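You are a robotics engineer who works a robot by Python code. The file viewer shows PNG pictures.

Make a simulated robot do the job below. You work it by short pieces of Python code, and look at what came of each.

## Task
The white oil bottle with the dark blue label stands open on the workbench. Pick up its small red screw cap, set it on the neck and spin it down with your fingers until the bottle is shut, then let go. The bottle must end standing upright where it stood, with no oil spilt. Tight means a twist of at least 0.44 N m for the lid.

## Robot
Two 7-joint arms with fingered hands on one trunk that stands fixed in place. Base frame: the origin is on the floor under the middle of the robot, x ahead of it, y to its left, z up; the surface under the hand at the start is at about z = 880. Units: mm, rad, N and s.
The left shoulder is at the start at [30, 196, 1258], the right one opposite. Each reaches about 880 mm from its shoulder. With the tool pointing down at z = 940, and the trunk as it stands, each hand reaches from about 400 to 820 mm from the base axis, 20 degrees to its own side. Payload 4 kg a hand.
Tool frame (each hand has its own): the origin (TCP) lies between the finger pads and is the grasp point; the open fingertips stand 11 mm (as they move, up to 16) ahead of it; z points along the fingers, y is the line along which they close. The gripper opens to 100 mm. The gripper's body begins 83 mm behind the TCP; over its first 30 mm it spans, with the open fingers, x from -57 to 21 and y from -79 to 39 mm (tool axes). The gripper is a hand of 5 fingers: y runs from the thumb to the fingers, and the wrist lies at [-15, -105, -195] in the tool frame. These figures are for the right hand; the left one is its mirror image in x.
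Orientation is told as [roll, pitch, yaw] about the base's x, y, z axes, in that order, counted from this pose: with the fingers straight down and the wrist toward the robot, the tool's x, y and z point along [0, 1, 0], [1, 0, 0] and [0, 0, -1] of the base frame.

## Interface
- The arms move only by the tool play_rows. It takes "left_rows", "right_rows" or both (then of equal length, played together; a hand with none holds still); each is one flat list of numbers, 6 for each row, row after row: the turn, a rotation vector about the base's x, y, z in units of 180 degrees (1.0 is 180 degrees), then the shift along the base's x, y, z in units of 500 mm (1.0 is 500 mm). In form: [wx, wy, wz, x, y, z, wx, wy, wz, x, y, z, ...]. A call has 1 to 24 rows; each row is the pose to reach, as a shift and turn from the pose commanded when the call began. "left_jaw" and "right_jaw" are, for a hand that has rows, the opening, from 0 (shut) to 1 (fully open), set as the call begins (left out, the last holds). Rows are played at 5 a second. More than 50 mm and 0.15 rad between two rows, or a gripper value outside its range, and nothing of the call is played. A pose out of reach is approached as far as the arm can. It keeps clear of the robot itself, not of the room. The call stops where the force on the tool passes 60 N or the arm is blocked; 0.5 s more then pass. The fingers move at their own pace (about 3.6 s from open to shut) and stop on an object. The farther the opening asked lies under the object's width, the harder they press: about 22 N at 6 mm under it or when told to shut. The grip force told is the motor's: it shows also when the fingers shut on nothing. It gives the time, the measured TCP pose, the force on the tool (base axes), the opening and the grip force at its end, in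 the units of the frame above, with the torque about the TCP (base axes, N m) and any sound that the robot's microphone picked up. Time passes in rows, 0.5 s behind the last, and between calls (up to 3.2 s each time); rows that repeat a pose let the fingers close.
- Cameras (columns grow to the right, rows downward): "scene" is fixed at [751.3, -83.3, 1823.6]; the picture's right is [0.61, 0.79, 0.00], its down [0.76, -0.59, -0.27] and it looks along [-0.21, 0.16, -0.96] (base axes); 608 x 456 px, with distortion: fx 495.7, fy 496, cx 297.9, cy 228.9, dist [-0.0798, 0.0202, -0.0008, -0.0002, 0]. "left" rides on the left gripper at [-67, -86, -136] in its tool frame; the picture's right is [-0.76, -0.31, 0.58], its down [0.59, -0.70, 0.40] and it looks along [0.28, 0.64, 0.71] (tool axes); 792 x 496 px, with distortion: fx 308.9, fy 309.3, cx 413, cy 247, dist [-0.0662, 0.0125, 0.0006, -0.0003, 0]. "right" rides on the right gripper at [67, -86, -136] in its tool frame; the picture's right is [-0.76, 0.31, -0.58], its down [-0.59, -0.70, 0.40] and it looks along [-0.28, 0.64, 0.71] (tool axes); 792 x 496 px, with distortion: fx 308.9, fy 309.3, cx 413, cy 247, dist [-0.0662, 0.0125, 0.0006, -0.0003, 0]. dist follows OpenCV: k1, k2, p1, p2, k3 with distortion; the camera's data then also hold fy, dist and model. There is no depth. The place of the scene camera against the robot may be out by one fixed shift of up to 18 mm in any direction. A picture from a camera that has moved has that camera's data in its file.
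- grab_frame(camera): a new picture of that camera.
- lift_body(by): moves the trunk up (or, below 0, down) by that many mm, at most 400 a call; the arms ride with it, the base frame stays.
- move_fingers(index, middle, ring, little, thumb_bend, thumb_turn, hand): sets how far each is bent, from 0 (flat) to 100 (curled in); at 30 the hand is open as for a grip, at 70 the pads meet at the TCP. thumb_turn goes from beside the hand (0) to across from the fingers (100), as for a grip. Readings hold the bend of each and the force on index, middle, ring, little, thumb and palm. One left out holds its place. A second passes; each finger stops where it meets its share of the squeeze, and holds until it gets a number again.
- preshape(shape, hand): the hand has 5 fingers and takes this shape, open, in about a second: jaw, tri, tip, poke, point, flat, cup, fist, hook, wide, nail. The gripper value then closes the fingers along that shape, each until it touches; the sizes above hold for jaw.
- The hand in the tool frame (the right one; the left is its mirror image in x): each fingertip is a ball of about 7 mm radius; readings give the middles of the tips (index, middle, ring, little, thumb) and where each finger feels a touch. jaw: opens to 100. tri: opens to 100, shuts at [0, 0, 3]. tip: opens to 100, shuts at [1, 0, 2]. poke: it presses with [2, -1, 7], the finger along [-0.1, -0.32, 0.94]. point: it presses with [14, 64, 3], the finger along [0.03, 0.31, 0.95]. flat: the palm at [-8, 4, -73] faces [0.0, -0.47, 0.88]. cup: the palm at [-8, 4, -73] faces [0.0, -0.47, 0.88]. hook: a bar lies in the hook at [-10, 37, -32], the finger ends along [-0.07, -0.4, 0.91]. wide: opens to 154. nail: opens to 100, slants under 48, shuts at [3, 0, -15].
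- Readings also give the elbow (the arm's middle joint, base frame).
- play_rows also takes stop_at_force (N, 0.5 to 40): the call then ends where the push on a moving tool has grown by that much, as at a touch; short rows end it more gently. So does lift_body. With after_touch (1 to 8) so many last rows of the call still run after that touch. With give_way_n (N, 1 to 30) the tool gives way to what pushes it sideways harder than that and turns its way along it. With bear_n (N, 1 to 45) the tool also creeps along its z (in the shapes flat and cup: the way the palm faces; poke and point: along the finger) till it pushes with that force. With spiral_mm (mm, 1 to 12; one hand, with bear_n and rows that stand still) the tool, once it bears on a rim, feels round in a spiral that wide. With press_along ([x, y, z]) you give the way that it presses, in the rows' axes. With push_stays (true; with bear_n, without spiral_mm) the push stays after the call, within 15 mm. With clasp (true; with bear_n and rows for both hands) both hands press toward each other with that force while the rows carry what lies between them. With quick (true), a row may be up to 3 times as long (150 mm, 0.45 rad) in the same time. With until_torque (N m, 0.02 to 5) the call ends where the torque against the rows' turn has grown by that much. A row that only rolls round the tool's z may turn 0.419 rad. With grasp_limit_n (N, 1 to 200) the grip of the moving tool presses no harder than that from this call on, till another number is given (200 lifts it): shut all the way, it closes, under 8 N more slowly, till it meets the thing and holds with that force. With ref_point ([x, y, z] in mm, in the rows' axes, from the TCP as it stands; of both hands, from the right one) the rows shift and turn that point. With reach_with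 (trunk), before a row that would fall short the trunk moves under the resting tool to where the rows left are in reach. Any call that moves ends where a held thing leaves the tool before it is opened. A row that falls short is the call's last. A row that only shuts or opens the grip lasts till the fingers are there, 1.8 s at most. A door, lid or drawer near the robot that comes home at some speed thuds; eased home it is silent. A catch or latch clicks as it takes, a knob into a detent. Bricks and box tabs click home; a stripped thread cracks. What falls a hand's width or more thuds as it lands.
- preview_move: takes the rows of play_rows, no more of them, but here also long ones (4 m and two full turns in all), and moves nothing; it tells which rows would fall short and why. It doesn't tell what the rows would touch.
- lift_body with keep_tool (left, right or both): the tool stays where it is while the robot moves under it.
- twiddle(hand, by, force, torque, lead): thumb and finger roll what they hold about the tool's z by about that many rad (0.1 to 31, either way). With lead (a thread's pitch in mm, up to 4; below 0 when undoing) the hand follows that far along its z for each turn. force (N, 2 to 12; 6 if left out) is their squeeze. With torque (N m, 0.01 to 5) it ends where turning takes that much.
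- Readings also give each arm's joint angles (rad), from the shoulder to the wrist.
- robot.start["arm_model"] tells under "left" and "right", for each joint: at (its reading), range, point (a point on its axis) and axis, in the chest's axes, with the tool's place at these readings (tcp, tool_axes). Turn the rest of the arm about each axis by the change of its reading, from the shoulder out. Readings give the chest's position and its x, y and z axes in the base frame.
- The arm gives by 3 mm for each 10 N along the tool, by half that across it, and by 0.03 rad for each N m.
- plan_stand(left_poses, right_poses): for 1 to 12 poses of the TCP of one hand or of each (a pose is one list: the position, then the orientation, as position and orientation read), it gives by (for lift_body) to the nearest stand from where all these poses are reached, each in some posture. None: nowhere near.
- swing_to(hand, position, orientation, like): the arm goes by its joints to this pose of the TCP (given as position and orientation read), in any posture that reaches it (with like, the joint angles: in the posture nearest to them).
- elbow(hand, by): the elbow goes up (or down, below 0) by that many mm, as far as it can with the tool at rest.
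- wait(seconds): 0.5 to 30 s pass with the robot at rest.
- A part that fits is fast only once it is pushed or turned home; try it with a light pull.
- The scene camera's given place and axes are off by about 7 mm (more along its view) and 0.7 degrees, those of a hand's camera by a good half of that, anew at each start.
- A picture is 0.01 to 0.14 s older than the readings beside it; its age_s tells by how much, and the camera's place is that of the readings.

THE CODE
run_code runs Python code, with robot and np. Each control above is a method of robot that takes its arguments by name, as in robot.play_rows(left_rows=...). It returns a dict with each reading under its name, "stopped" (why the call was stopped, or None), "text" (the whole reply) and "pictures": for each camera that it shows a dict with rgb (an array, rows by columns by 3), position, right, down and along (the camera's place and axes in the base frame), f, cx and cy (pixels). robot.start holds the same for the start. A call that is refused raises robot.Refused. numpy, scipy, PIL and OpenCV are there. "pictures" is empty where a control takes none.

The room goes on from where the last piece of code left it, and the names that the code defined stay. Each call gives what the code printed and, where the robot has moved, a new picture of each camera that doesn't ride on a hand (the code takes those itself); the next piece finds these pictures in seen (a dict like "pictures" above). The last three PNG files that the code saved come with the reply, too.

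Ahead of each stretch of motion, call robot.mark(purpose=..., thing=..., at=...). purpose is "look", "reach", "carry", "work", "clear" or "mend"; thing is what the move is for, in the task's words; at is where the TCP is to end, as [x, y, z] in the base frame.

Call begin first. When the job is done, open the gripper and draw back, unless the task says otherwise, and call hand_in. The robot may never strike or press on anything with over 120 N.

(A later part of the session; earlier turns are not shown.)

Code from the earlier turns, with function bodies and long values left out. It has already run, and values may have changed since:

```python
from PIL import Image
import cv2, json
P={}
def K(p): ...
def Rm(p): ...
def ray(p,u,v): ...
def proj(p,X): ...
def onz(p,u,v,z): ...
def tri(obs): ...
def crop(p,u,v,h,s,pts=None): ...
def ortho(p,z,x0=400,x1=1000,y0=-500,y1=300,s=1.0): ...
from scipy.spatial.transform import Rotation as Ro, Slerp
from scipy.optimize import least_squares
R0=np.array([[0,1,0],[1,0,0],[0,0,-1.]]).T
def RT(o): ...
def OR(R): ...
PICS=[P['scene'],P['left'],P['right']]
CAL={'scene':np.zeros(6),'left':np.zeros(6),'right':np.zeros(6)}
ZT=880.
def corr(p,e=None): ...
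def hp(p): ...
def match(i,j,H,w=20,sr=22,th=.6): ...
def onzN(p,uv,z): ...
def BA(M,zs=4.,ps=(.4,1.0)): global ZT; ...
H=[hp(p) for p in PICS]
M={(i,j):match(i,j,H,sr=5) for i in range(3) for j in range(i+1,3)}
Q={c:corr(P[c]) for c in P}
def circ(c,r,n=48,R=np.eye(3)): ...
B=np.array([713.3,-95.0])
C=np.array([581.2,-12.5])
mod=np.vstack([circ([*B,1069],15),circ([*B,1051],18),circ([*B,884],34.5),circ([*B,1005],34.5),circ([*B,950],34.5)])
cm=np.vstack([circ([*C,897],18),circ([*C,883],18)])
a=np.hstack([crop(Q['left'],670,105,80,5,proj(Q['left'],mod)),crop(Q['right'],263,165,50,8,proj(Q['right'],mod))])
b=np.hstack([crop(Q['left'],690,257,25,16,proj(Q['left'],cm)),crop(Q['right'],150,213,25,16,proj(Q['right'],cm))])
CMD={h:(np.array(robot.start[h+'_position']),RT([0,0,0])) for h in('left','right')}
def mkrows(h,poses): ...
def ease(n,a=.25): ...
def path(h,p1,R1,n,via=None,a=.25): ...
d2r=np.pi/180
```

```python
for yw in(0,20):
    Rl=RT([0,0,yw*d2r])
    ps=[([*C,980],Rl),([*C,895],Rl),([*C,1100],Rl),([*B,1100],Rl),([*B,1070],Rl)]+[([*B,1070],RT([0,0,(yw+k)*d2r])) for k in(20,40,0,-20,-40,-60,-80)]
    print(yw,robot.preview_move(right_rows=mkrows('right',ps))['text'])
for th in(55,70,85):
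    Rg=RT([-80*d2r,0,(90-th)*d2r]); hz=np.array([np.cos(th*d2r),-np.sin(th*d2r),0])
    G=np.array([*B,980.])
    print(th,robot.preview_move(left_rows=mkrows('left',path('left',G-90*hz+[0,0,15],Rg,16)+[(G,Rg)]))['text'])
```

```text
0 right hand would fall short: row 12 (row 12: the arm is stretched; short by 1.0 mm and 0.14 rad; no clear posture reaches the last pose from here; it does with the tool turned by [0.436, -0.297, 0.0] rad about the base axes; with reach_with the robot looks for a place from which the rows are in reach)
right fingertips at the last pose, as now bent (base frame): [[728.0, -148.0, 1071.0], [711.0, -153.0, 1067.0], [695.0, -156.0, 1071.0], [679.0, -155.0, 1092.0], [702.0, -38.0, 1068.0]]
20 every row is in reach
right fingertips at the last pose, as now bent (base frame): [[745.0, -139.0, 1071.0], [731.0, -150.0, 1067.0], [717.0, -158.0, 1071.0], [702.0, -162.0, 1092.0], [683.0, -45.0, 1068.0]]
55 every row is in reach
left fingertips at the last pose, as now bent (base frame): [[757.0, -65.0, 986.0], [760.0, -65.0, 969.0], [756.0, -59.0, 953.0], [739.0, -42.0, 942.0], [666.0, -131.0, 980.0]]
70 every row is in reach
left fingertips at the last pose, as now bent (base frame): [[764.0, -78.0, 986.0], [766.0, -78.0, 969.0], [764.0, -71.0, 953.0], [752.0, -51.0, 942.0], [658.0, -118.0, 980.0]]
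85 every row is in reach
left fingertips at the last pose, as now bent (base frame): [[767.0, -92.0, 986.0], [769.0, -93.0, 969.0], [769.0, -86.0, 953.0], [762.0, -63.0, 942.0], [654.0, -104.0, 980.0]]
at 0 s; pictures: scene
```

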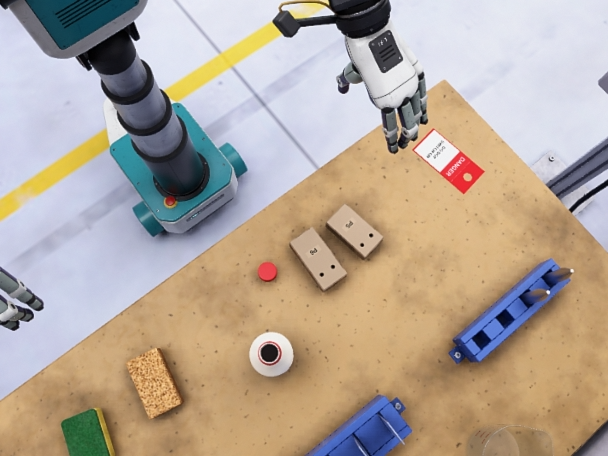

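```python
LAST={}
def show(r,hs=('left','right')):
    print('clock',r.get('clock'),'stopped',r['stopped'])
    for l in r['text'].split('\n'):
        if any(l.startswith(h+'_') for h in('left','right') if h not in hs) or l.startswith(('chest axes','trunk','clock')): continue
        print('  ',l)
def go(left=None,right=None,**kw):
    a={}
    if left: a['left_rows']=mkrows('left',left)
    if right: a['right_rows']=mkrows('right',right)
    r=robot.play_rows(**a,**kw)
    if left: CMD['left']=(np.array(left[-1][0],float),left[-1][1])
    if right: CMD['right']=(np.array(right[-1][0],float),right[-1][1])
    LAST['r']=r; show(r,[h for h,x in(('left',left),('right',right)) if x]); return r
def snap(c,save=True):
    r=robot.grab_frame(camera=c); p=r['pictures'][c]; p['cam']=c
    p['rd']={k:v for k,v in LAST['r'].items() if k not in('pictures','text')}
    if save: Image.fromarray(p['rgb']).resize((p['rgb'].shape[1]*2,p['rgb'].shape[0]*2),Image.LANCZOS).save(f'{c}.png')
    return p
Rc=RT([0,0,20*d2r])
robot.mark(purpose='reach',thing='small red screw cap',at=[float(C[0]),float(C[1]),896.])
r=robot.preshape(shape='tip',hand='right'); show(r,['right'])
r=go(right=path('right',[*C,950],Rc,14,via=[[560,-40,1130]]),right_jaw=0.58)
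pr1=snap('right'); pl1=snap('left')
print({k:v for k,v in pr1.items() if k not in('rgb','rd')})
```

```text
clock 0.9 stopped None
   right_position: [464.8, -280.3, 1265.1]
   right_orientation: [-0.001, 0.0, 0.0]
   right_wrist_force: [-0.7, 0.4, -1.2]
   right_moment: [-0.04, -0.02, 0.02]
   right_finger_gap: 99.7
   right_finger_force: 0.1
   right_shape: tip
   right_bend: [30.0, 89.0, 90.0, 92.0, 29.0, 98.0]
   right_finger forces: [0.0, 0.0, 0.0, 0.0, 0.1, 0.0]
   right_fingertips: [[0.5, 54.8, 0.1], [-9.3, -10.5, -28.9], [-23.8, -14.7, -34.8], [-34.9, -14.3, -41.7], [-0.3, -58.0, 2.6]]
   right_joint angles: [1.3, 0.946, -0.466, 2.037, 1.206, -1.997, 0.717]
   right_elbow: [239.2, -466.1, 1220.2]
   chest position: [12.2, -0.3, 1258.3]
clock 4.3 stopped None
   right_position: [580.8, -12.8, 951.2]
   right_orientation: [0.001, 0.003, 0.353]
   right_wrist_force: [0.0, 0.1, 0.4]
   right_moment: [-0.01, -0.01, 0.0]
   right_finger_gap: 58.3
   right_finger_force: 0.2
   right_shape: tip
   right_bend: [46.0, 91.0, 94.0, 96.0, 47.0, 100.0]
   right_finger forces: [0.0, 0.1, 0.1, 0.0, 0.0, 0.0]
   right_fingertips: [[-0.2, 35.5, 4.5], [-9.7, -12.3, -32.4], [-23.7, -16.2, -41.3], [-33.9, -15.7, -48.9], [0.5, -36.7, 2.6]]
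   right_joint angles: [1.066, 0.461, -1.169, 1.66, 0.679, -1.248, 0.744]
   right_elbow: [309.5, -323.6, 1108.6]
   right joints allow a turn about the tool's z of: [2.443, -2.094]
   chest position: [10.7, -1.2, 1262.3]
{'position': array([ 478.1,   21. , 1087. ]), 'right': array([ 0.55, -0.6 ,  0.58]), 'down': array([-0.46, -0.8 , -0.4 ]), 'along': array([ 0.7 , -0.04, -0.72]), 'f': 308.9, 'cx': 413.0, 'cy': 247.0, 'fy': 309.3, 'dist': array([-0.07,  0.01,  0.  , -0.  ,  0.  ]), 'model': 'radial', 'age_s': 0.09, 'cam': 'right'}
at 4 s; pictures: scene, right.png, left.png
```

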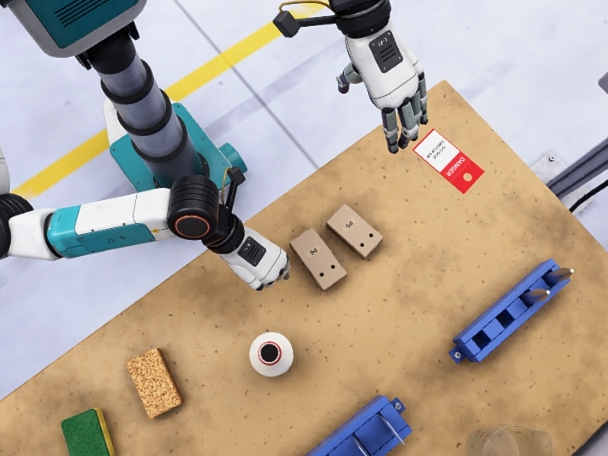

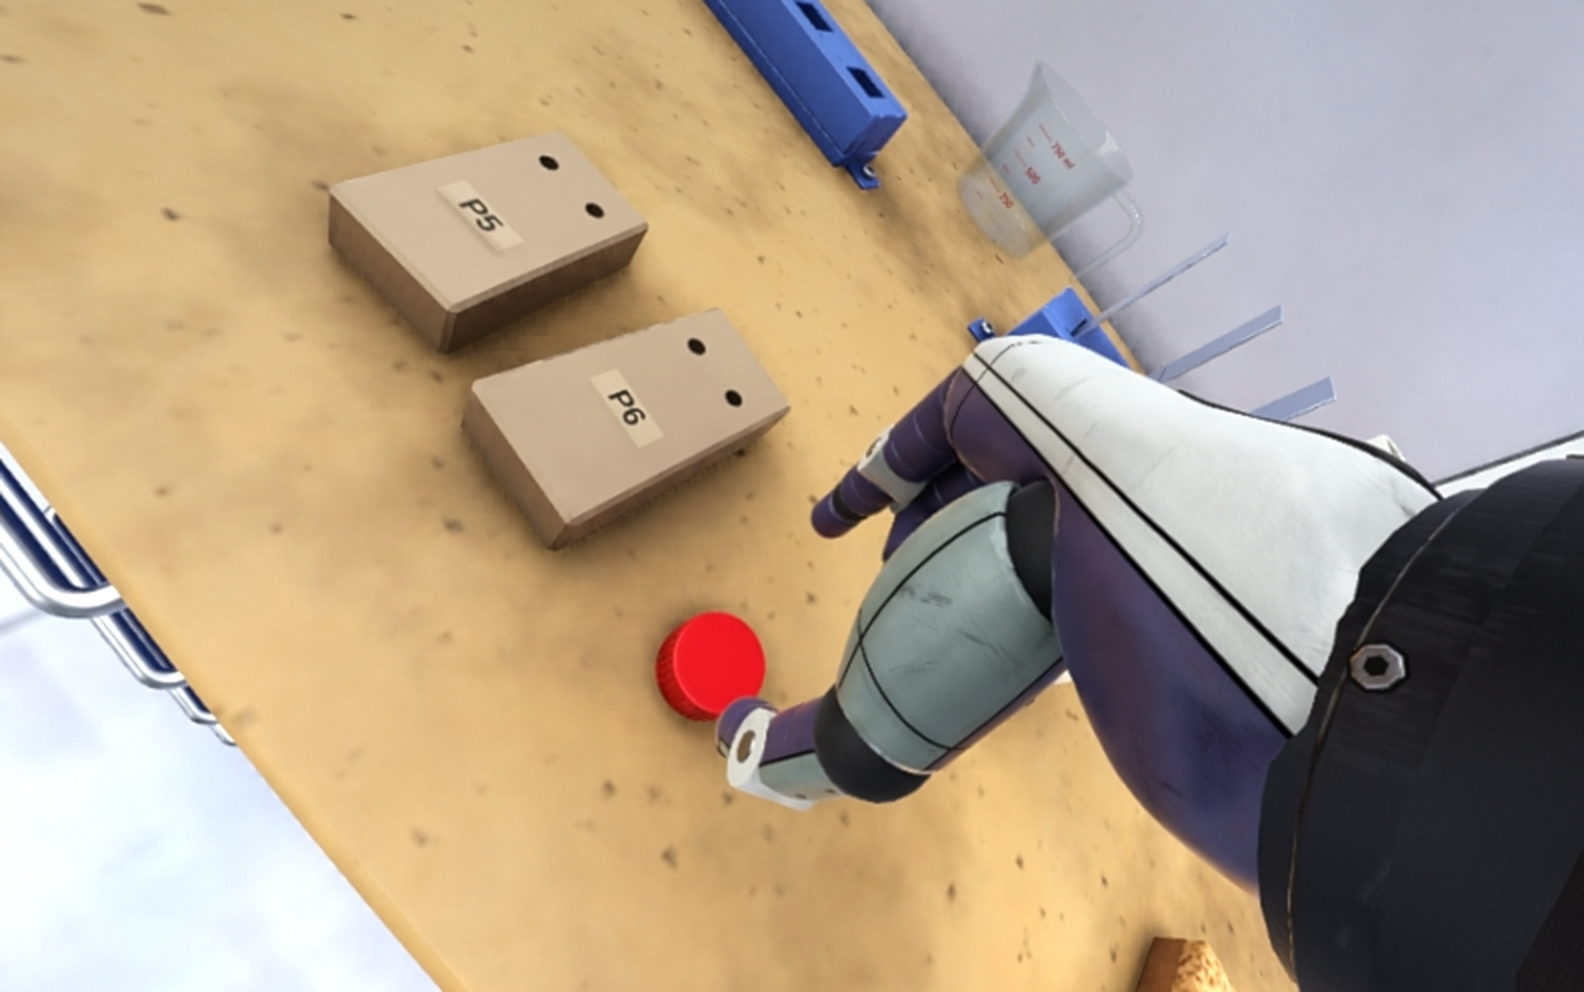

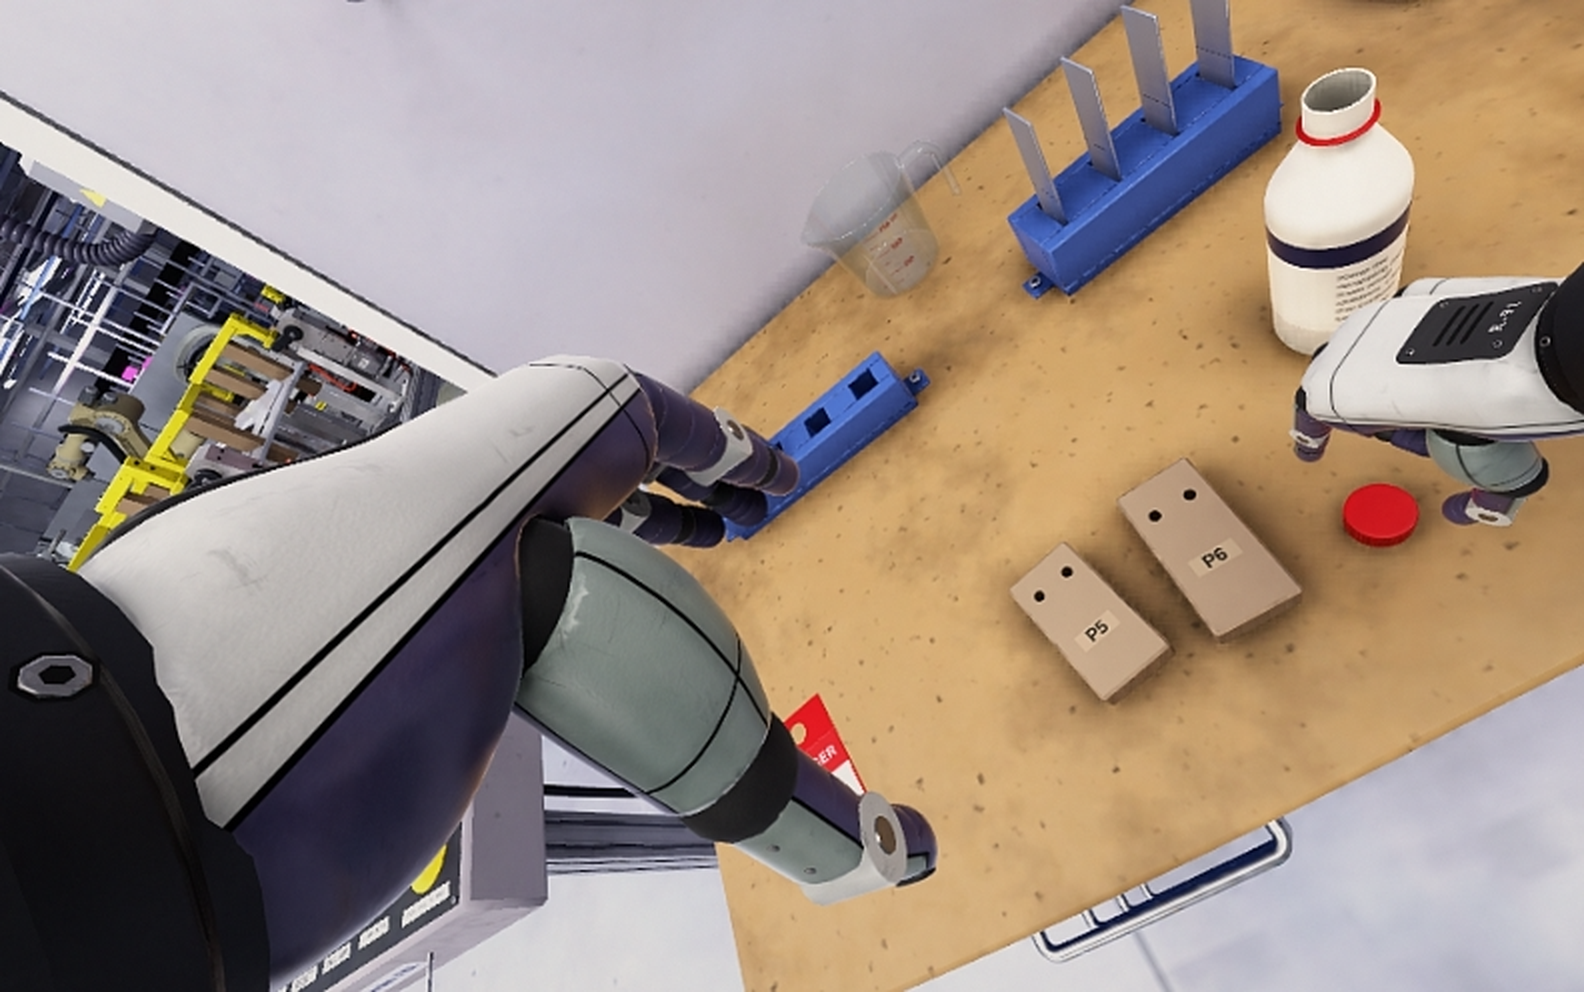

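```python
PICS.append(pr1)
def rematch(sr=6):
    global M
    H=[hp(p) for p in PICS]; n=len(PICS)
    M={(i,j):match(i,j,H,sr=sr) for i in range(n) for j in range(i+1,n)}
    print({k:len(v) for k,v in M.items()}); BA(M)
rematch(10)
Q={c:corr(P[c]) for c in P}; q=corr(pr1)
print(tri([(Q['scene'],269.1,352.4),(Q['left'],668.8,45.1),(Q['right'],280.5,127.2)]))
Ct=tri([(Q['scene'],267,270.6),(Q['left'],689.8,254.9),(Q['right'],149.9,211)])[0]; print(Ct)
def tips(rd,h):
    return np.array(rd[h+'_position'])+np.array(rd[h+'_fingertips'])@RT(rd[h+'_orientation']).T
def ball(p,c,r=7):
    d=c-p['position']; d/=np.linalg.norm(d); a=np.cross(d,[0,0,1.]);a/=np.linalg.norm(a); b=np.cross(d,a)
    return circ(c,r,24,np.c_[a,b,d])
T=tips(pr1['rd'],'right')
cm=np.vstack([circ(Ct,17.8),circ([*Ct[:2],ZT],17.8)])
ql=corr(pl1,CAL['left']+P['left']['e'])
a=np.hstack([crop(q,380,320,80,5,proj(q,np.vstack([cm,ball(q,T[0]),ball(q,T[4])]))),crop(ql,692,240,57,7,proj(ql,np.vstack([cm,ball(ql,T[0]),ball(ql,T[4])])))[:,:][np.r_[0:798,0:2]]])
Image.fromarray(a).save('a.png')
```

```text
{(0, 1): 233, (0, 2): 249, (0, 3): 142, (1, 2): 184, (1, 3): 141, (2, 3): 122}
{'scene': array([ 7.66,  0.29,  3.85, -0.41,  2.41, -5.66]), 'left': array([ 2.66, -0.42,  1.87, -2.53,  6.45, -6.83]), 'right': array([ 2.7 ,  1.44, -2.9 ,  9.99,  6.39,  1.38])} 879.8482700243566 sd [2.07 1.86 2.05 1.42 1.54 2.25 1.55 1.51 1.5  1.54 1.34 1.76 1.48 1.51 1.54 1.42 1.1  1.62 1.72] med 0.09695631828659153
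[[ 0.01  0.    0.01 -0.01  0.04 -0.09]
 [ 0.07 -0.01  0.05 -0.16  0.4  -0.43]
 [-0.15  0.17 -0.18 -1.12 -0.31 -1.45]
 [ 0.22 -0.13  0.11  1.74  0.71  1.54]]
(array([ 714.1 ,  -96.05, 1067.87]), [array([ 0.6,  0.4, -0. ]), array([-0.7, -0.6, -0.1]), array([0.1, 0.2, 0.2])])
[581.18 -13.51 895.01]
at 4 s; pictures: a.png
```

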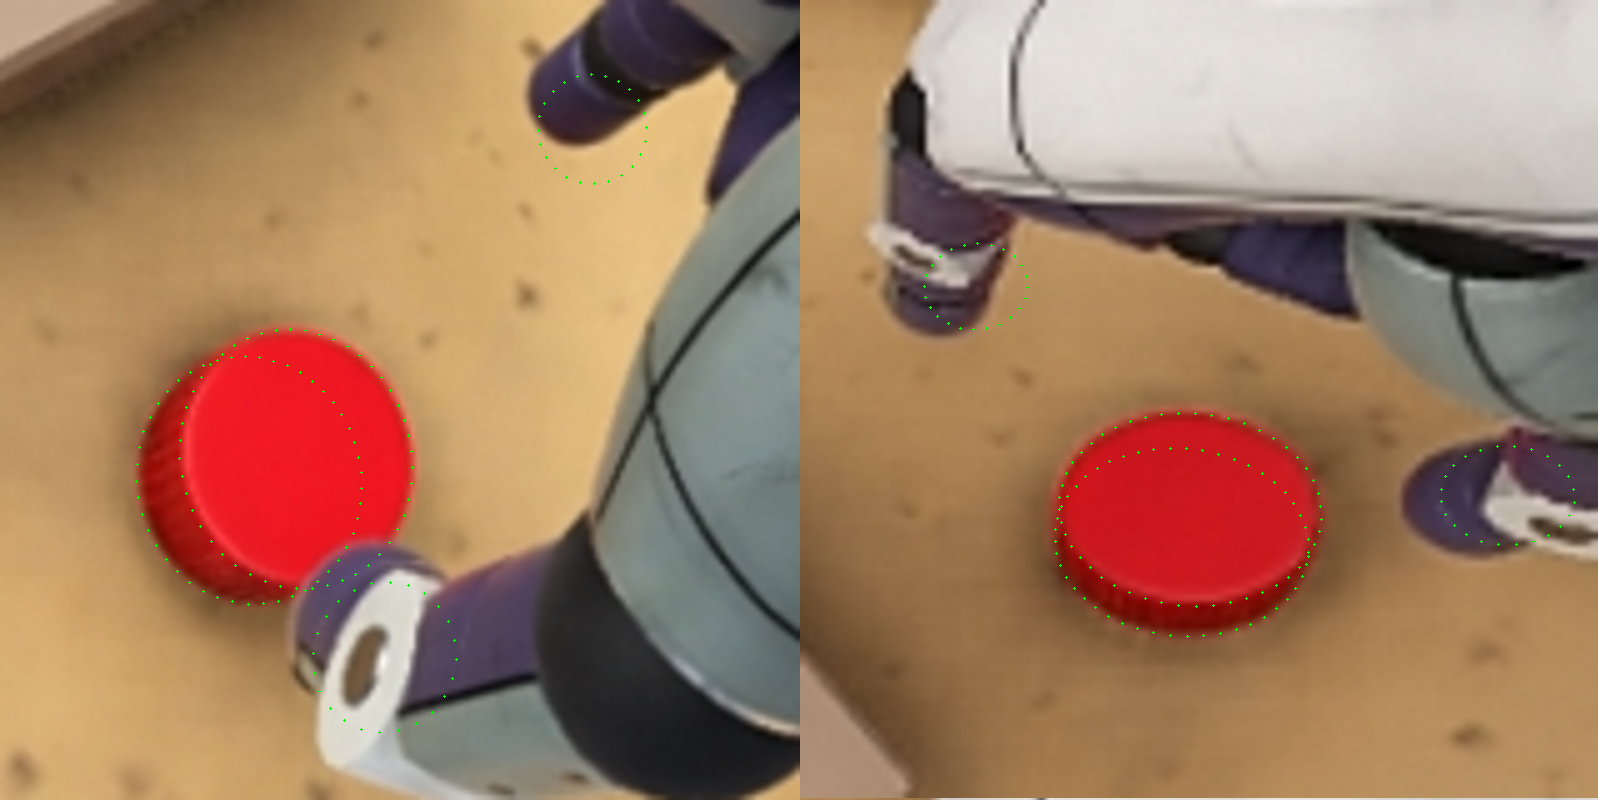

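```python
print(tri([(q,415.1,258.5),(ql,654.2,223.5)]),T[0]); print(tri([(q,373.1,363.5),(ql,730.2,253.6)]),T[4])
def tipview(p,h,ks,hw=20,s=10):
    qq=corr(p); T=tips(p['rd'],h); out=[]
    for k in ks:
        u,v=proj(qq,T[k])[0]; u,v=int(round(u)),int(round(v)); print(p['cam'],h,k,'origin',u-hw,v-hw,'pred',proj(qq,T[k])[0])
        g=dict(qq); g['rgb']=(255*(qq['rgb']/255.)**.7).astype('u1')
        out.append(crop(g,u,v,hw,s,proj(qq,ball(qq,T[k]))))
    return np.hstack(out)
pl1['e']=P['left']['e']
a=np.vstack([tipview(P['left'],'left',[0,1,3,4]),tipview(P['right'],'right',[0,1,2,4]),np.hstack([tipview(pr1,'right',[0,4]),tipview(pl1,'right',[0,4])])])
Image.fromarray(a).save('a.png')
b=np.hstack([tipview(P['scene'],'left',[0,3,4]),tipview(P['scene'],'right',[0])]);Image.fromarray(b).save('b.png')
for p,h in((P['left'],'left'),(pl1,'left'),(P['right'],'right'),(pr1,'right')):
    R=RT(p['rd'][h+'_orientation']); print(h,R.T@(p['position']-p['rd'][h+'_position']),(Rm(p)@R*100).ravel())
```

```text
(array([617.88,   3.08, 944.86]), [array([-0.2,  0.5, -0.2]), array([ 0.2, -0.5,  0.2])]) [614.17  -0.72 946.59]
(array([548.73, -22.44, 946.03]), [array([-0.1,  0.3, -0.2]), array([ 0.1, -0.3,  0.2])]) [546.18 -25.02 948.71]
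left left 0 origin 371 214 pred [390.71 233.98]
left left 1 origin 354 229 pred [374.29 248.55]
left left 3 origin 296 247 pred [316.04 267.49]
left left 4 origin 430 398 pred [450.16 418.26]
right right 0 origin 400 217 pred [419.85 236.7 ]
right right 1 origin 416 232 pred [436.11 251.82]
right right 2 origin 436 244 pred [455.84 263.54]
right right 4 origin 336 395 pred [355.58 414.5 ]
right right 0 origin 398 245 pred [417.92 265.2 ]
right right 4 origin 356 351 pred [376.4  370.71]
left right 0 origin 640 203 pred [659.52 223.43]
left right 4 origin 715 233 pred [735.36 253.25]
scene left 0 origin 371 129 pred [390.81 148.62]
scene left 3 origin 400 100 pred [420.06 120.31]
scene left 4 origin 322 68 pred [342.09  88.29]
scene right 0 origin 13 283 pred [ 32.88 302.85]
left [ -67.8   -86.14 -136.71] [-75.61 -30.76  57.76  58.99 -70.25  39.8   28.34  64.17  71.27]
left [ -67.8   -86.14 -136.81] [-75.61 -30.79  57.75  58.99 -70.26  39.77  28.33  64.14  71.29]
right [  65.96  -84.5  -138.47] [-75.79  30.68 -57.57 -58.86 -70.22  40.06 -28.14  64.25  71.28]
right [  67.36  -85.09 -135.48] [-75.65  30.79 -57.7  -58.95 -70.31  39.76 -28.32  64.1   71.34]
at 4 s; pictures: a.png, b.png
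```

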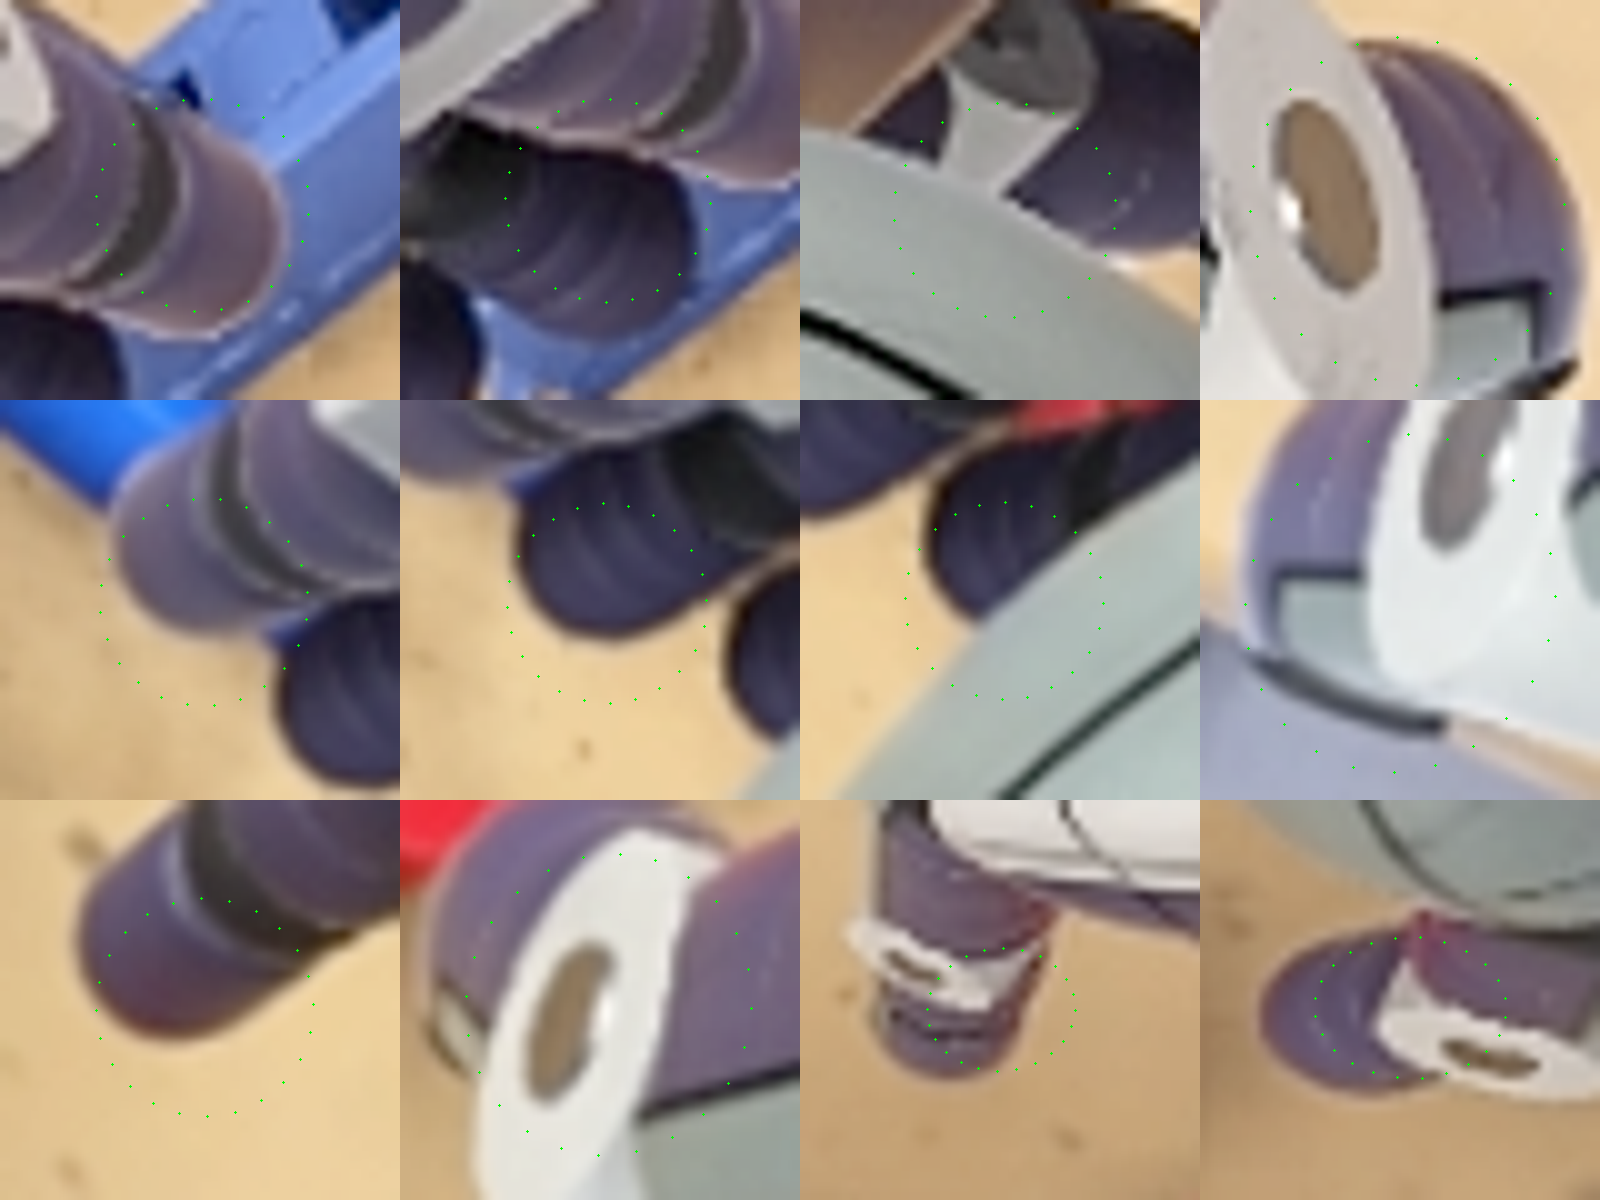

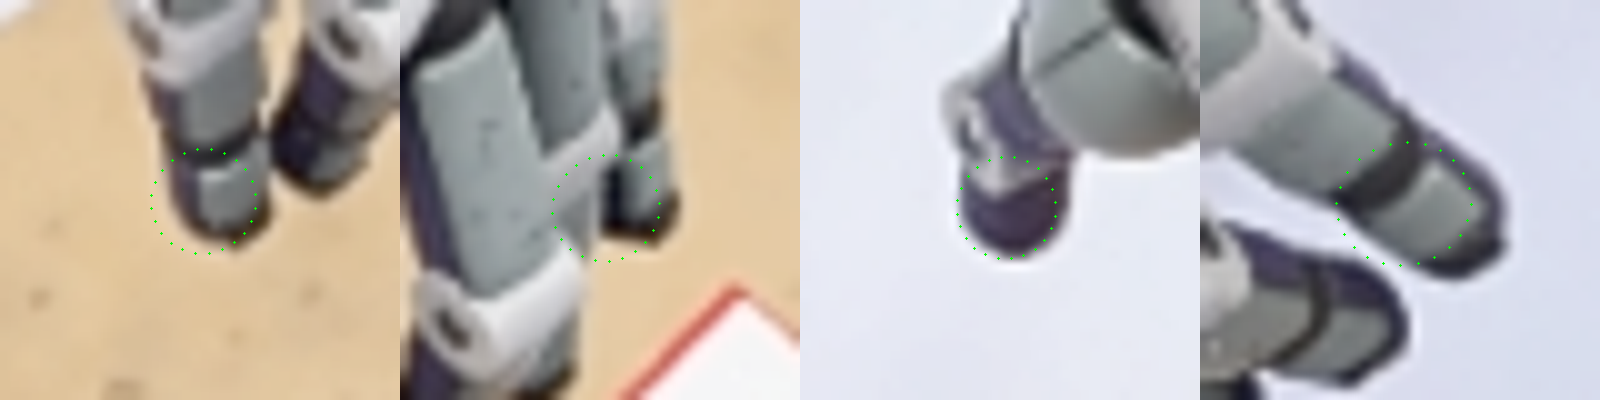

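```python
def orth(A): U,_,V=np.linalg.svd(A); return U@V
MR={'left':orth(np.array([[-75.65,-30.77,57.7],[58.95,-70.26,39.85],[28.3,64.16,71.3]])),'right':orth(np.array([[-75.65,30.77,-57.7],[-58.95,-70.26,39.85],[-28.3,64.16,71.3]]))}
MP={'left':np.array([-67,-85.7,-136.4]),'right':np.array([67,-85.7,-136.4])}
def toolpose(p,pe=None):
    h=p['cam']; pe=p.get('e',np.zeros(6)) if pe is None else pe
    if 'tp0' not in p:
        Ra=orth(Rm(p)).T@MR[h]; pa=p['position']-Ra@MP[h]
        Rb=RT(p['rd'][h+'_orientation']); pb=np.array(p['rd'][h+'_position'])
        p['tp0']=((pa+2*pb)/3,orth(Ra+Rb))
    t,R=p['tp0']; return t+pe[:3],Ro.from_rotvec(pe[3:]*1e-3).as_matrix()@R
def corr(p,e=None,pe=None):
    h=p['cam']; e=CAL[h] if e is None else e
    if h=='scene': R=orth(Rm(p)); o=np.array(p['position'])
    else:
        t,Rt=toolpose(p,pe); R=MR[h]@Rt.T; o=t+Rt@MP[h]
    q=dict(p); q['position']=o+R.T@e[:3]; q['right'],q['down'],q['along']=Ro.from_rotvec(e[3:]*1e-3).as_matrix().T@R
    return q
# (picture that sees, picture that gives the hand pose, finger, u, v, sigma px)
TO=[(1,1,0,389.5,237.2,1),(1,1,1,373.8,253.0,1),(1,1,4,451,420.5,3),(2,2,0,420.4,230.6,1),(2,2,1,436.5,246,1),(2,2,2,456.9,257.5,1),
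(3,3,0,415.3,258.6,1),(3,3,4,373.2,366,1.5),(1,3,0,654,223.3,.8),(1,3,4,730.3,253.5,1),(0,1,0,392.7,148.5,.8),(0,1,3,423.5,120,1),(0,1,4,342.8,87.8,.8),(0,2,0,37.2,304.5,1)]
def BA(M,zs=4.,ps=(.6,1.5)):
    global ZT
    n=len(PICS)
    def f(x):
        e={'scene':x[0:6],'left':x[6:12],'right':x[12:18]}; z=x[18]; pe=x[19:].reshape(n,6)
        Q=[corr(p,e[p['cam']],pe[k]) for k,p in enumerate(PICS)]
        r=[x[0:3]/10,x[3:6]/8,x[6:9]/3,x[9:12]/6,x[12:15]/3,x[15:18]/6,[(z-880)/zs],(pe/np.repeat(ps,3)).ravel()]
        for i,j,k,u,v,s in TO:
            t,R=toolpose(PICS[j],pe[j]); X=t+R@np.array(PICS[j]['rd'][PICS[j]['cam']+'_fingertips'][k])
            r.append((proj(Q[i],X)[0]-[u,v])/s)
        for (i,j),m in M.items():
            if len(m)<3: continue
            d=((onzN(Q[i],m[:,:2],z)-onzN(Q[j],m[:,2:],z))[:,:2]/0.6).ravel()
            r.append(np.sign(d)*np.sqrt(np.log1p(d*d)) if robust else d)
        return np.concatenate(r)
    x=np.r_[CAL['scene'],CAL['left'],CAL['right'],ZT,np.zeros(6*n)]
    robust=False; s=least_squares(f,x,loss='soft_l1',f_scale=2.)
    robust=True; s=least_squares(f,s.x); x=s.x
    sd=np.sqrt(np.diag(np.linalg.inv(s.jac.T@s.jac)))
    CAL.update(scene=x[:6],left=x[6:12],right=x[12:18]); ZT=x[18]
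    for k,p in enumerate(PICS): p['e']=x[19+6*k:25+6*k]
    k0=19+6*n
    print(CAL,ZT,'sd',sd[:19],'med',np.median(abs(s.fun[k0+2*len(TO):]))*.6); print(x[19:].reshape(n,6)); print('tips',s.fun[k0:k0+2*len(TO)])
BA(M)
Q={c:corr(P[c]) for c in P}; q=corr(pr1)
Nk=tri([(Q['scene'],269.1,352.4),(Q['left'],668.8,45.1),(Q['right'],280.5,127.2)]);print(Nk)
Ct=tri([(Q['scene'],267,270.6),(Q['left'],689.8,254.9),(Q['right'],149.9,211)])[0]; print(Ct)
t,R=toolpose(pr1); print(t,OR(R),CMD['right'][0],OR(CMD['right'][1]))
```

```text
{'scene': array([ 1.94,  0.3 ,  5.6 , -0.38,  5.1 ,  0.78]), 'left': array([ 3.99, -2.09, -0.34,  1.22,  8.81, -1.84]), 'right': array([ 3.66,  3.34, -4.39,  6.11,  8.81,  6.76])} 882.3124582934779 sd [1.02 0.97 1.12 0.99 1.12 1.65 0.49 0.5  0.64 1.74 1.62 1.84 0.36 0.4  0.65 1.44 1.25 1.56 0.86] med 0.09656227111817596
[[ 0.   -0.    0.   -0.    0.    0.  ]
 [-0.29 -0.6  -0.8  -0.38  0.49 -0.08]
 [-0.27  0.34  0.48 -0.37  0.75  0.59]
 [ 0.56  0.25  0.29  1.09 -1.52 -0.25]]
tips [-0.55  0.28 -1.06 -1.06 -0.91  0.06  0.06  0.69  0.15  0.42 -0.59  0.53 -0.1   1.4   0.64 -2.17  0.82  1.4  -0.9   0.3  -0.11 -0.37 -1.75 -0.3   0.67  0.33
 -1.7   0.4 ]
(array([ 710.67,  -99.37, 1069.55]), [array([ 0.5,  0.3, -0. ]), array([-0.6, -0.5, -0.1]), array([0.1, 0.2, 0.2])])
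[578.95 -16.23 897.42]
[581.48 -12.4  951.16] [0.   0.   0.35] [581.2 -12.5 950. ] [0.   0.   0.35]
at 4 s; pictures: none, as the robot has not moved
```

```python
C=Ct[:2].copy(); B=Nk[0][:2].copy()
robot.mark(purpose='reach',thing='small red screw cap',at=[579.3,-16.1,894.3])
r=go(right=path('right',[579.3,-16.1,894.3],Rc,6,via=[[579.3,-16.1,925]],a=.4),right_jaw=0.48)
pr2=snap('right',False); pl2=snap('left',False); pl2['tp0']=P['left']['tp0']; pl2['e']=P['left']['e']
q=corr(pr2); ql=corr(pl2); T=tips(pr2['rd'],'right'); print(T[[0,4]])
cm=np.vstack([circ(Ct,17.8),circ([*Ct[:2],ZT],17.8)])
a=np.hstack([crop(q,400,315,80,5,proj(q,np.vstack([cm,ball(q,T[0]),ball(q,T[4])]))),crop(ql,692,250,50,8,proj(ql,np.vstack([cm,ball(ql,T[0]),ball(ql,T[4])])))])
Image.fromarray(a).save('a.png')
```

```text
clock 6.6 stopped None
   right_position: [578.4, -15.0, 896.1]
   right_orientation: [0.001, 0.003, 0.353]
   right_wrist_force: [0.4, -1.0, 0.8]
   right_moment: [0.02, -0.02, 0.0]
   right_finger_gap: 53.3
   right_finger_force: 0.0
   right_shape: tip
   right_bend: [49.0, 91.0, 94.0, 96.0, 52.0, 100.0]
   right_finger forces: [0.0, 0.1, 0.0, 0.0, 0.0, 0.0]
   right_fingertips: [[0.3, 31.4, 4.4], [-7.5, -10.7, -31.9], [-23.3, -17.4, -40.6], [-33.2, -16.0, -49.0], [0.2, -32.2, 3.0]]
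   right_joint angles: [0.981, 0.459, -1.196, 1.607, 0.604, -1.148, 0.744]
   right_elbow: [296.4, -324.6, 1084.4]
   right joints allow a turn about the tool's z of: [2.269, -1.92]
   chest position: [10.7, -1.1, 1262.2]
[[607.75  -3.86 891.61]
 [548.11 -25.94 893.2 ]]
at 7 s; pictures: scene, a.png
```

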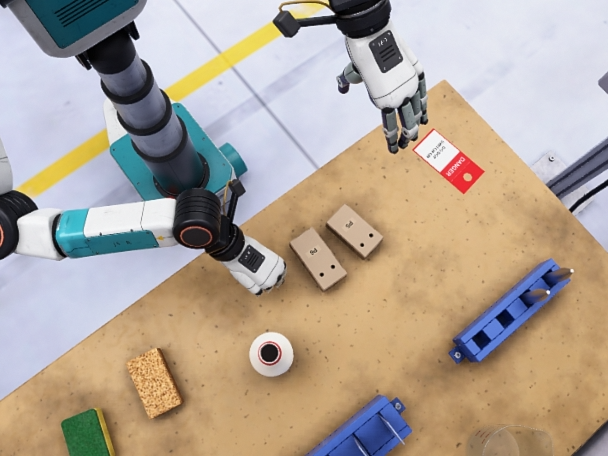

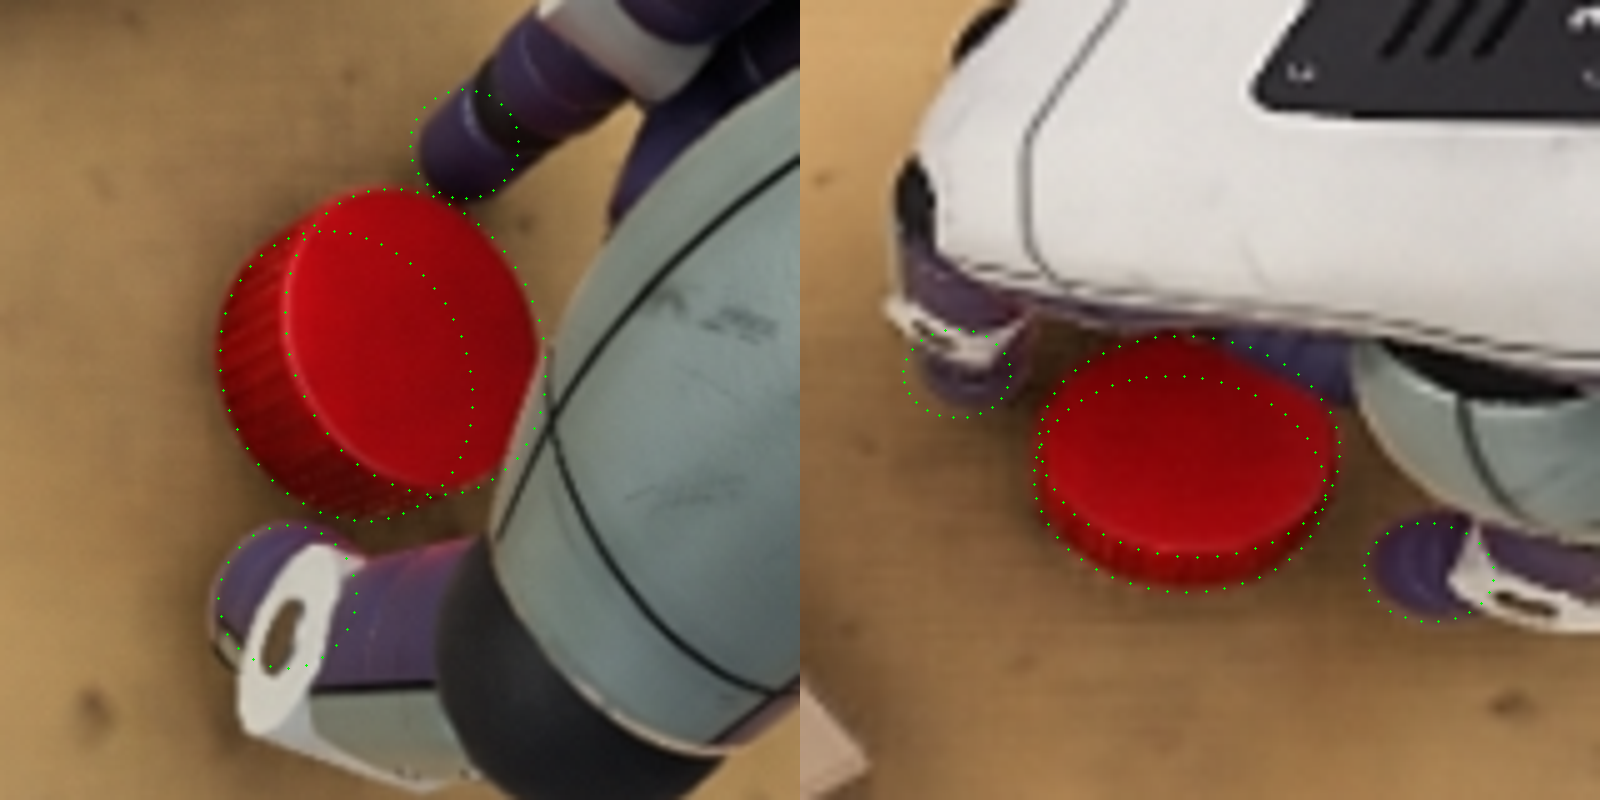

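```python
t,R=toolpose(pr2); print(t,R.T@(Ct-t))
p=CMD['right'][0]+[0.3,-0.6,-1.0]
r=go(right=[(p,Rc)]*3,right_jaw=0.0,grasp_limit_n=14)
pr3=snap('right',False); pl3=snap('left',False); pl3['tp0']=P['left']['tp0']; pl3['e']=P['left']['e']
q=corr(pr3); ql=corr(pl3); T=tips(pr3['rd'],'right'); print(T[[0,4]])
a=np.hstack([crop(q,400,315,80,5,proj(q,np.vstack([cm,ball(q,T[0]),ball(q,T[4])]))),crop(ql,692,250,50,8,proj(ql,np.vstack([cm,ball(ql,T[0]),ball(ql,T[4])])))])
Image.fromarray(a).save('a.png')
```

```text
[578.07 -15.64 896.35] [-0.86  0.62 -1.07]
clock 7.7 stopped None
   right_position: [578.5, -17.3, 895.9]
   right_orientation: [0.001, 0.003, 0.353]
   right_wrist_force: [-0.4, 0.3, -0.3]
   right_mean force: [0.03, 0.16, -0.06]
   right_moment: [0.04, 0.01, -0.01]
   right_finger_gap: 45.7
   right_finger_force: 0.1
   right_shape: tip
   right_bend: [46.0, 91.0, 94.0, 96.0, 59.0, 100.0]
   right_finger forces: [0.0, 0.0, 0.0, 0.1, 0.0, 0.0]
   right_fingertips: [[0.9, 35.7, 3.7], [-7.5, -10.7, -31.9], [-23.3, -17.4, -40.6], [-33.2, -16.0, -49.0], [0.7, -22.8, 3.0]]
   right_joint angles: [0.979, 0.459, -1.196, 1.607, 0.602, -1.148, 0.744]
   right_elbow: [297.6, -320.9, 1082.0]
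   right joints allow a turn about the tool's z of: [2.269, -1.92]
   chest position: [10.7, -1.0, 1262.2]
[[611.68  -4.11 892.09]
 [556.85 -24.53 892.97]]
at 8 s; pictures: scene, a.png
```

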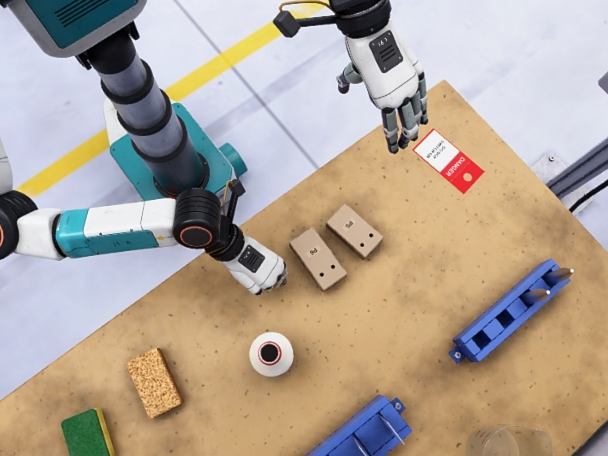

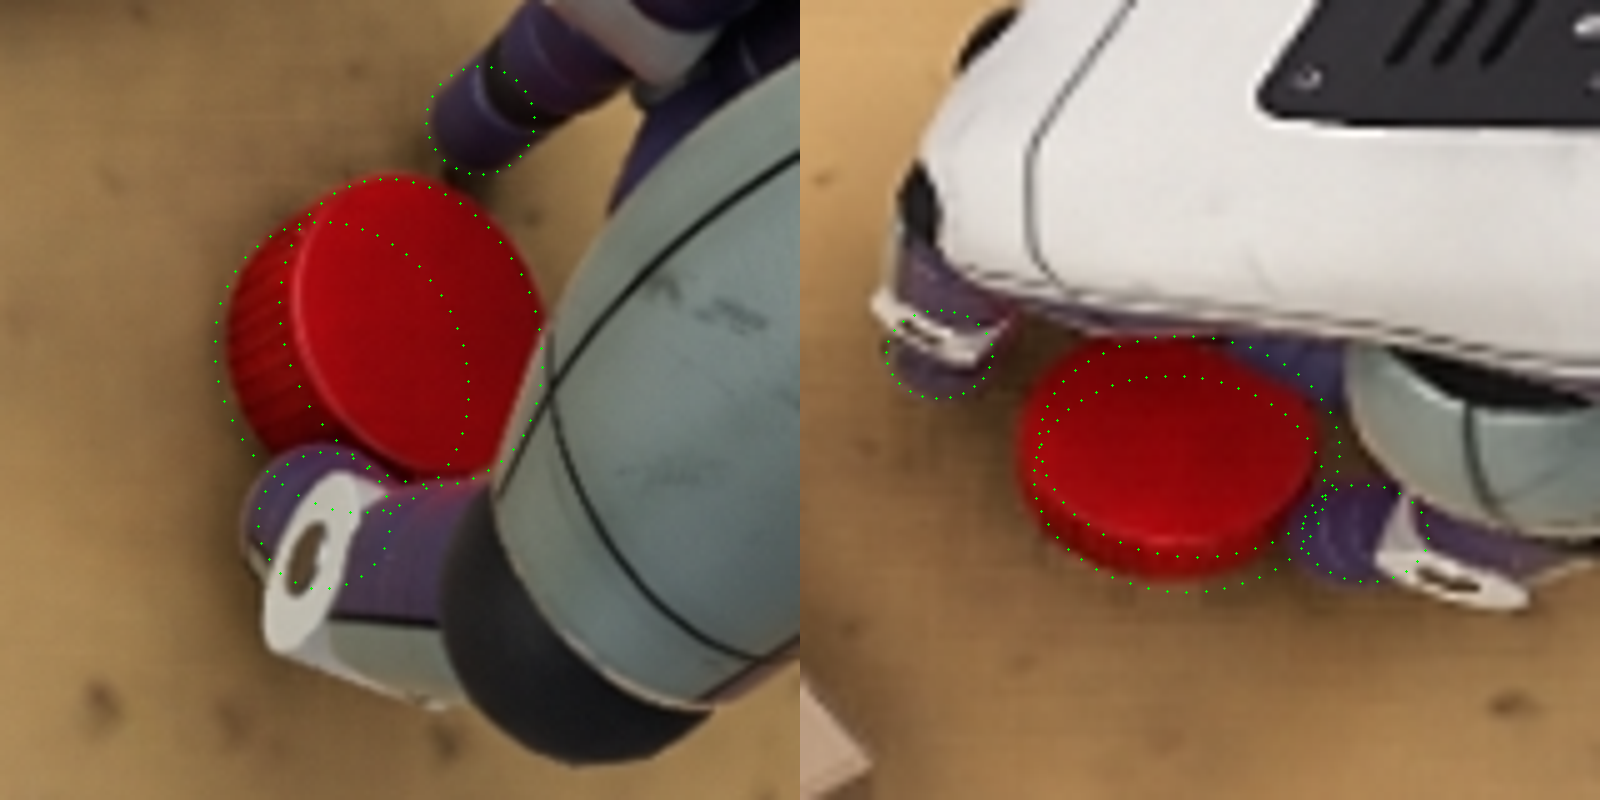

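```python
r=robot.wait(seconds=0.8); LAST['r']=r; show(r,['right'])
def look_cap():
    global pr3,pl3
    pr3=snap('right',False); pl3=snap('left',False); pl3['tp0']=P['left']['tp0']; pl3['e']=P['left']['e']
    q=corr(pr3); ql=corr(pl3); T=tips(pr3['rd'],'right'); print(T[[0,4]])
    a=np.hstack([crop(q,400,315,80,5,proj(q,np.vstack([cm,ball(q,T[0]),ball(q,T[4])]))),crop(ql,692,250,50,8,proj(ql,np.vstack([cm,ball(ql,T[0]),ball(ql,T[4])])))])
    Image.fromarray(a).save('a.png')
look_cap()
```

```text
clock 9.4 stopped None
   right_position: [578.5, -17.3, 895.9]
   right_orientation: [0.001, 0.003, 0.353]
   right_wrist_force: [0.2, 0.7, 0.0]
   right_mean force: [0.12, 0.22, -0.12]
   right_moment: [-0.01, 0.0, -0.02]
   right_finger_gap: 37.4
   right_finger_force: 14.1
   right_shape: tip
   right_bend: [47.0, 93.0, 95.0, 98.0, 66.0, 100.0]
   right_finger forces: [10.9, 0.0, 0.0, 0.1, 11.0, 0.1]
   right_fingertips: [[0.2, 33.3, 4.6], [-7.8, -12.0, -35.7], [-24.7, -18.5, -44.1], [-31.8, -16.4, -52.8], [-0.1, -12.5, 1.5]]
   right_touch: [[0.5, 28.1, -1.3], -, -, -, [-0.1, -5.5, 2.1]]
   right_joint angles: [0.979, 0.459, -1.196, 1.607, 0.602, -1.148, 0.744]
   right_elbow: [297.6, -320.9, 1082.0]
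   chest position: [10.7, -1.0, 1262.2]
[[609.66  -5.6  891.2 ]
 [566.8  -21.72 894.44]]
at 9 s; pictures: scene, a.png
```

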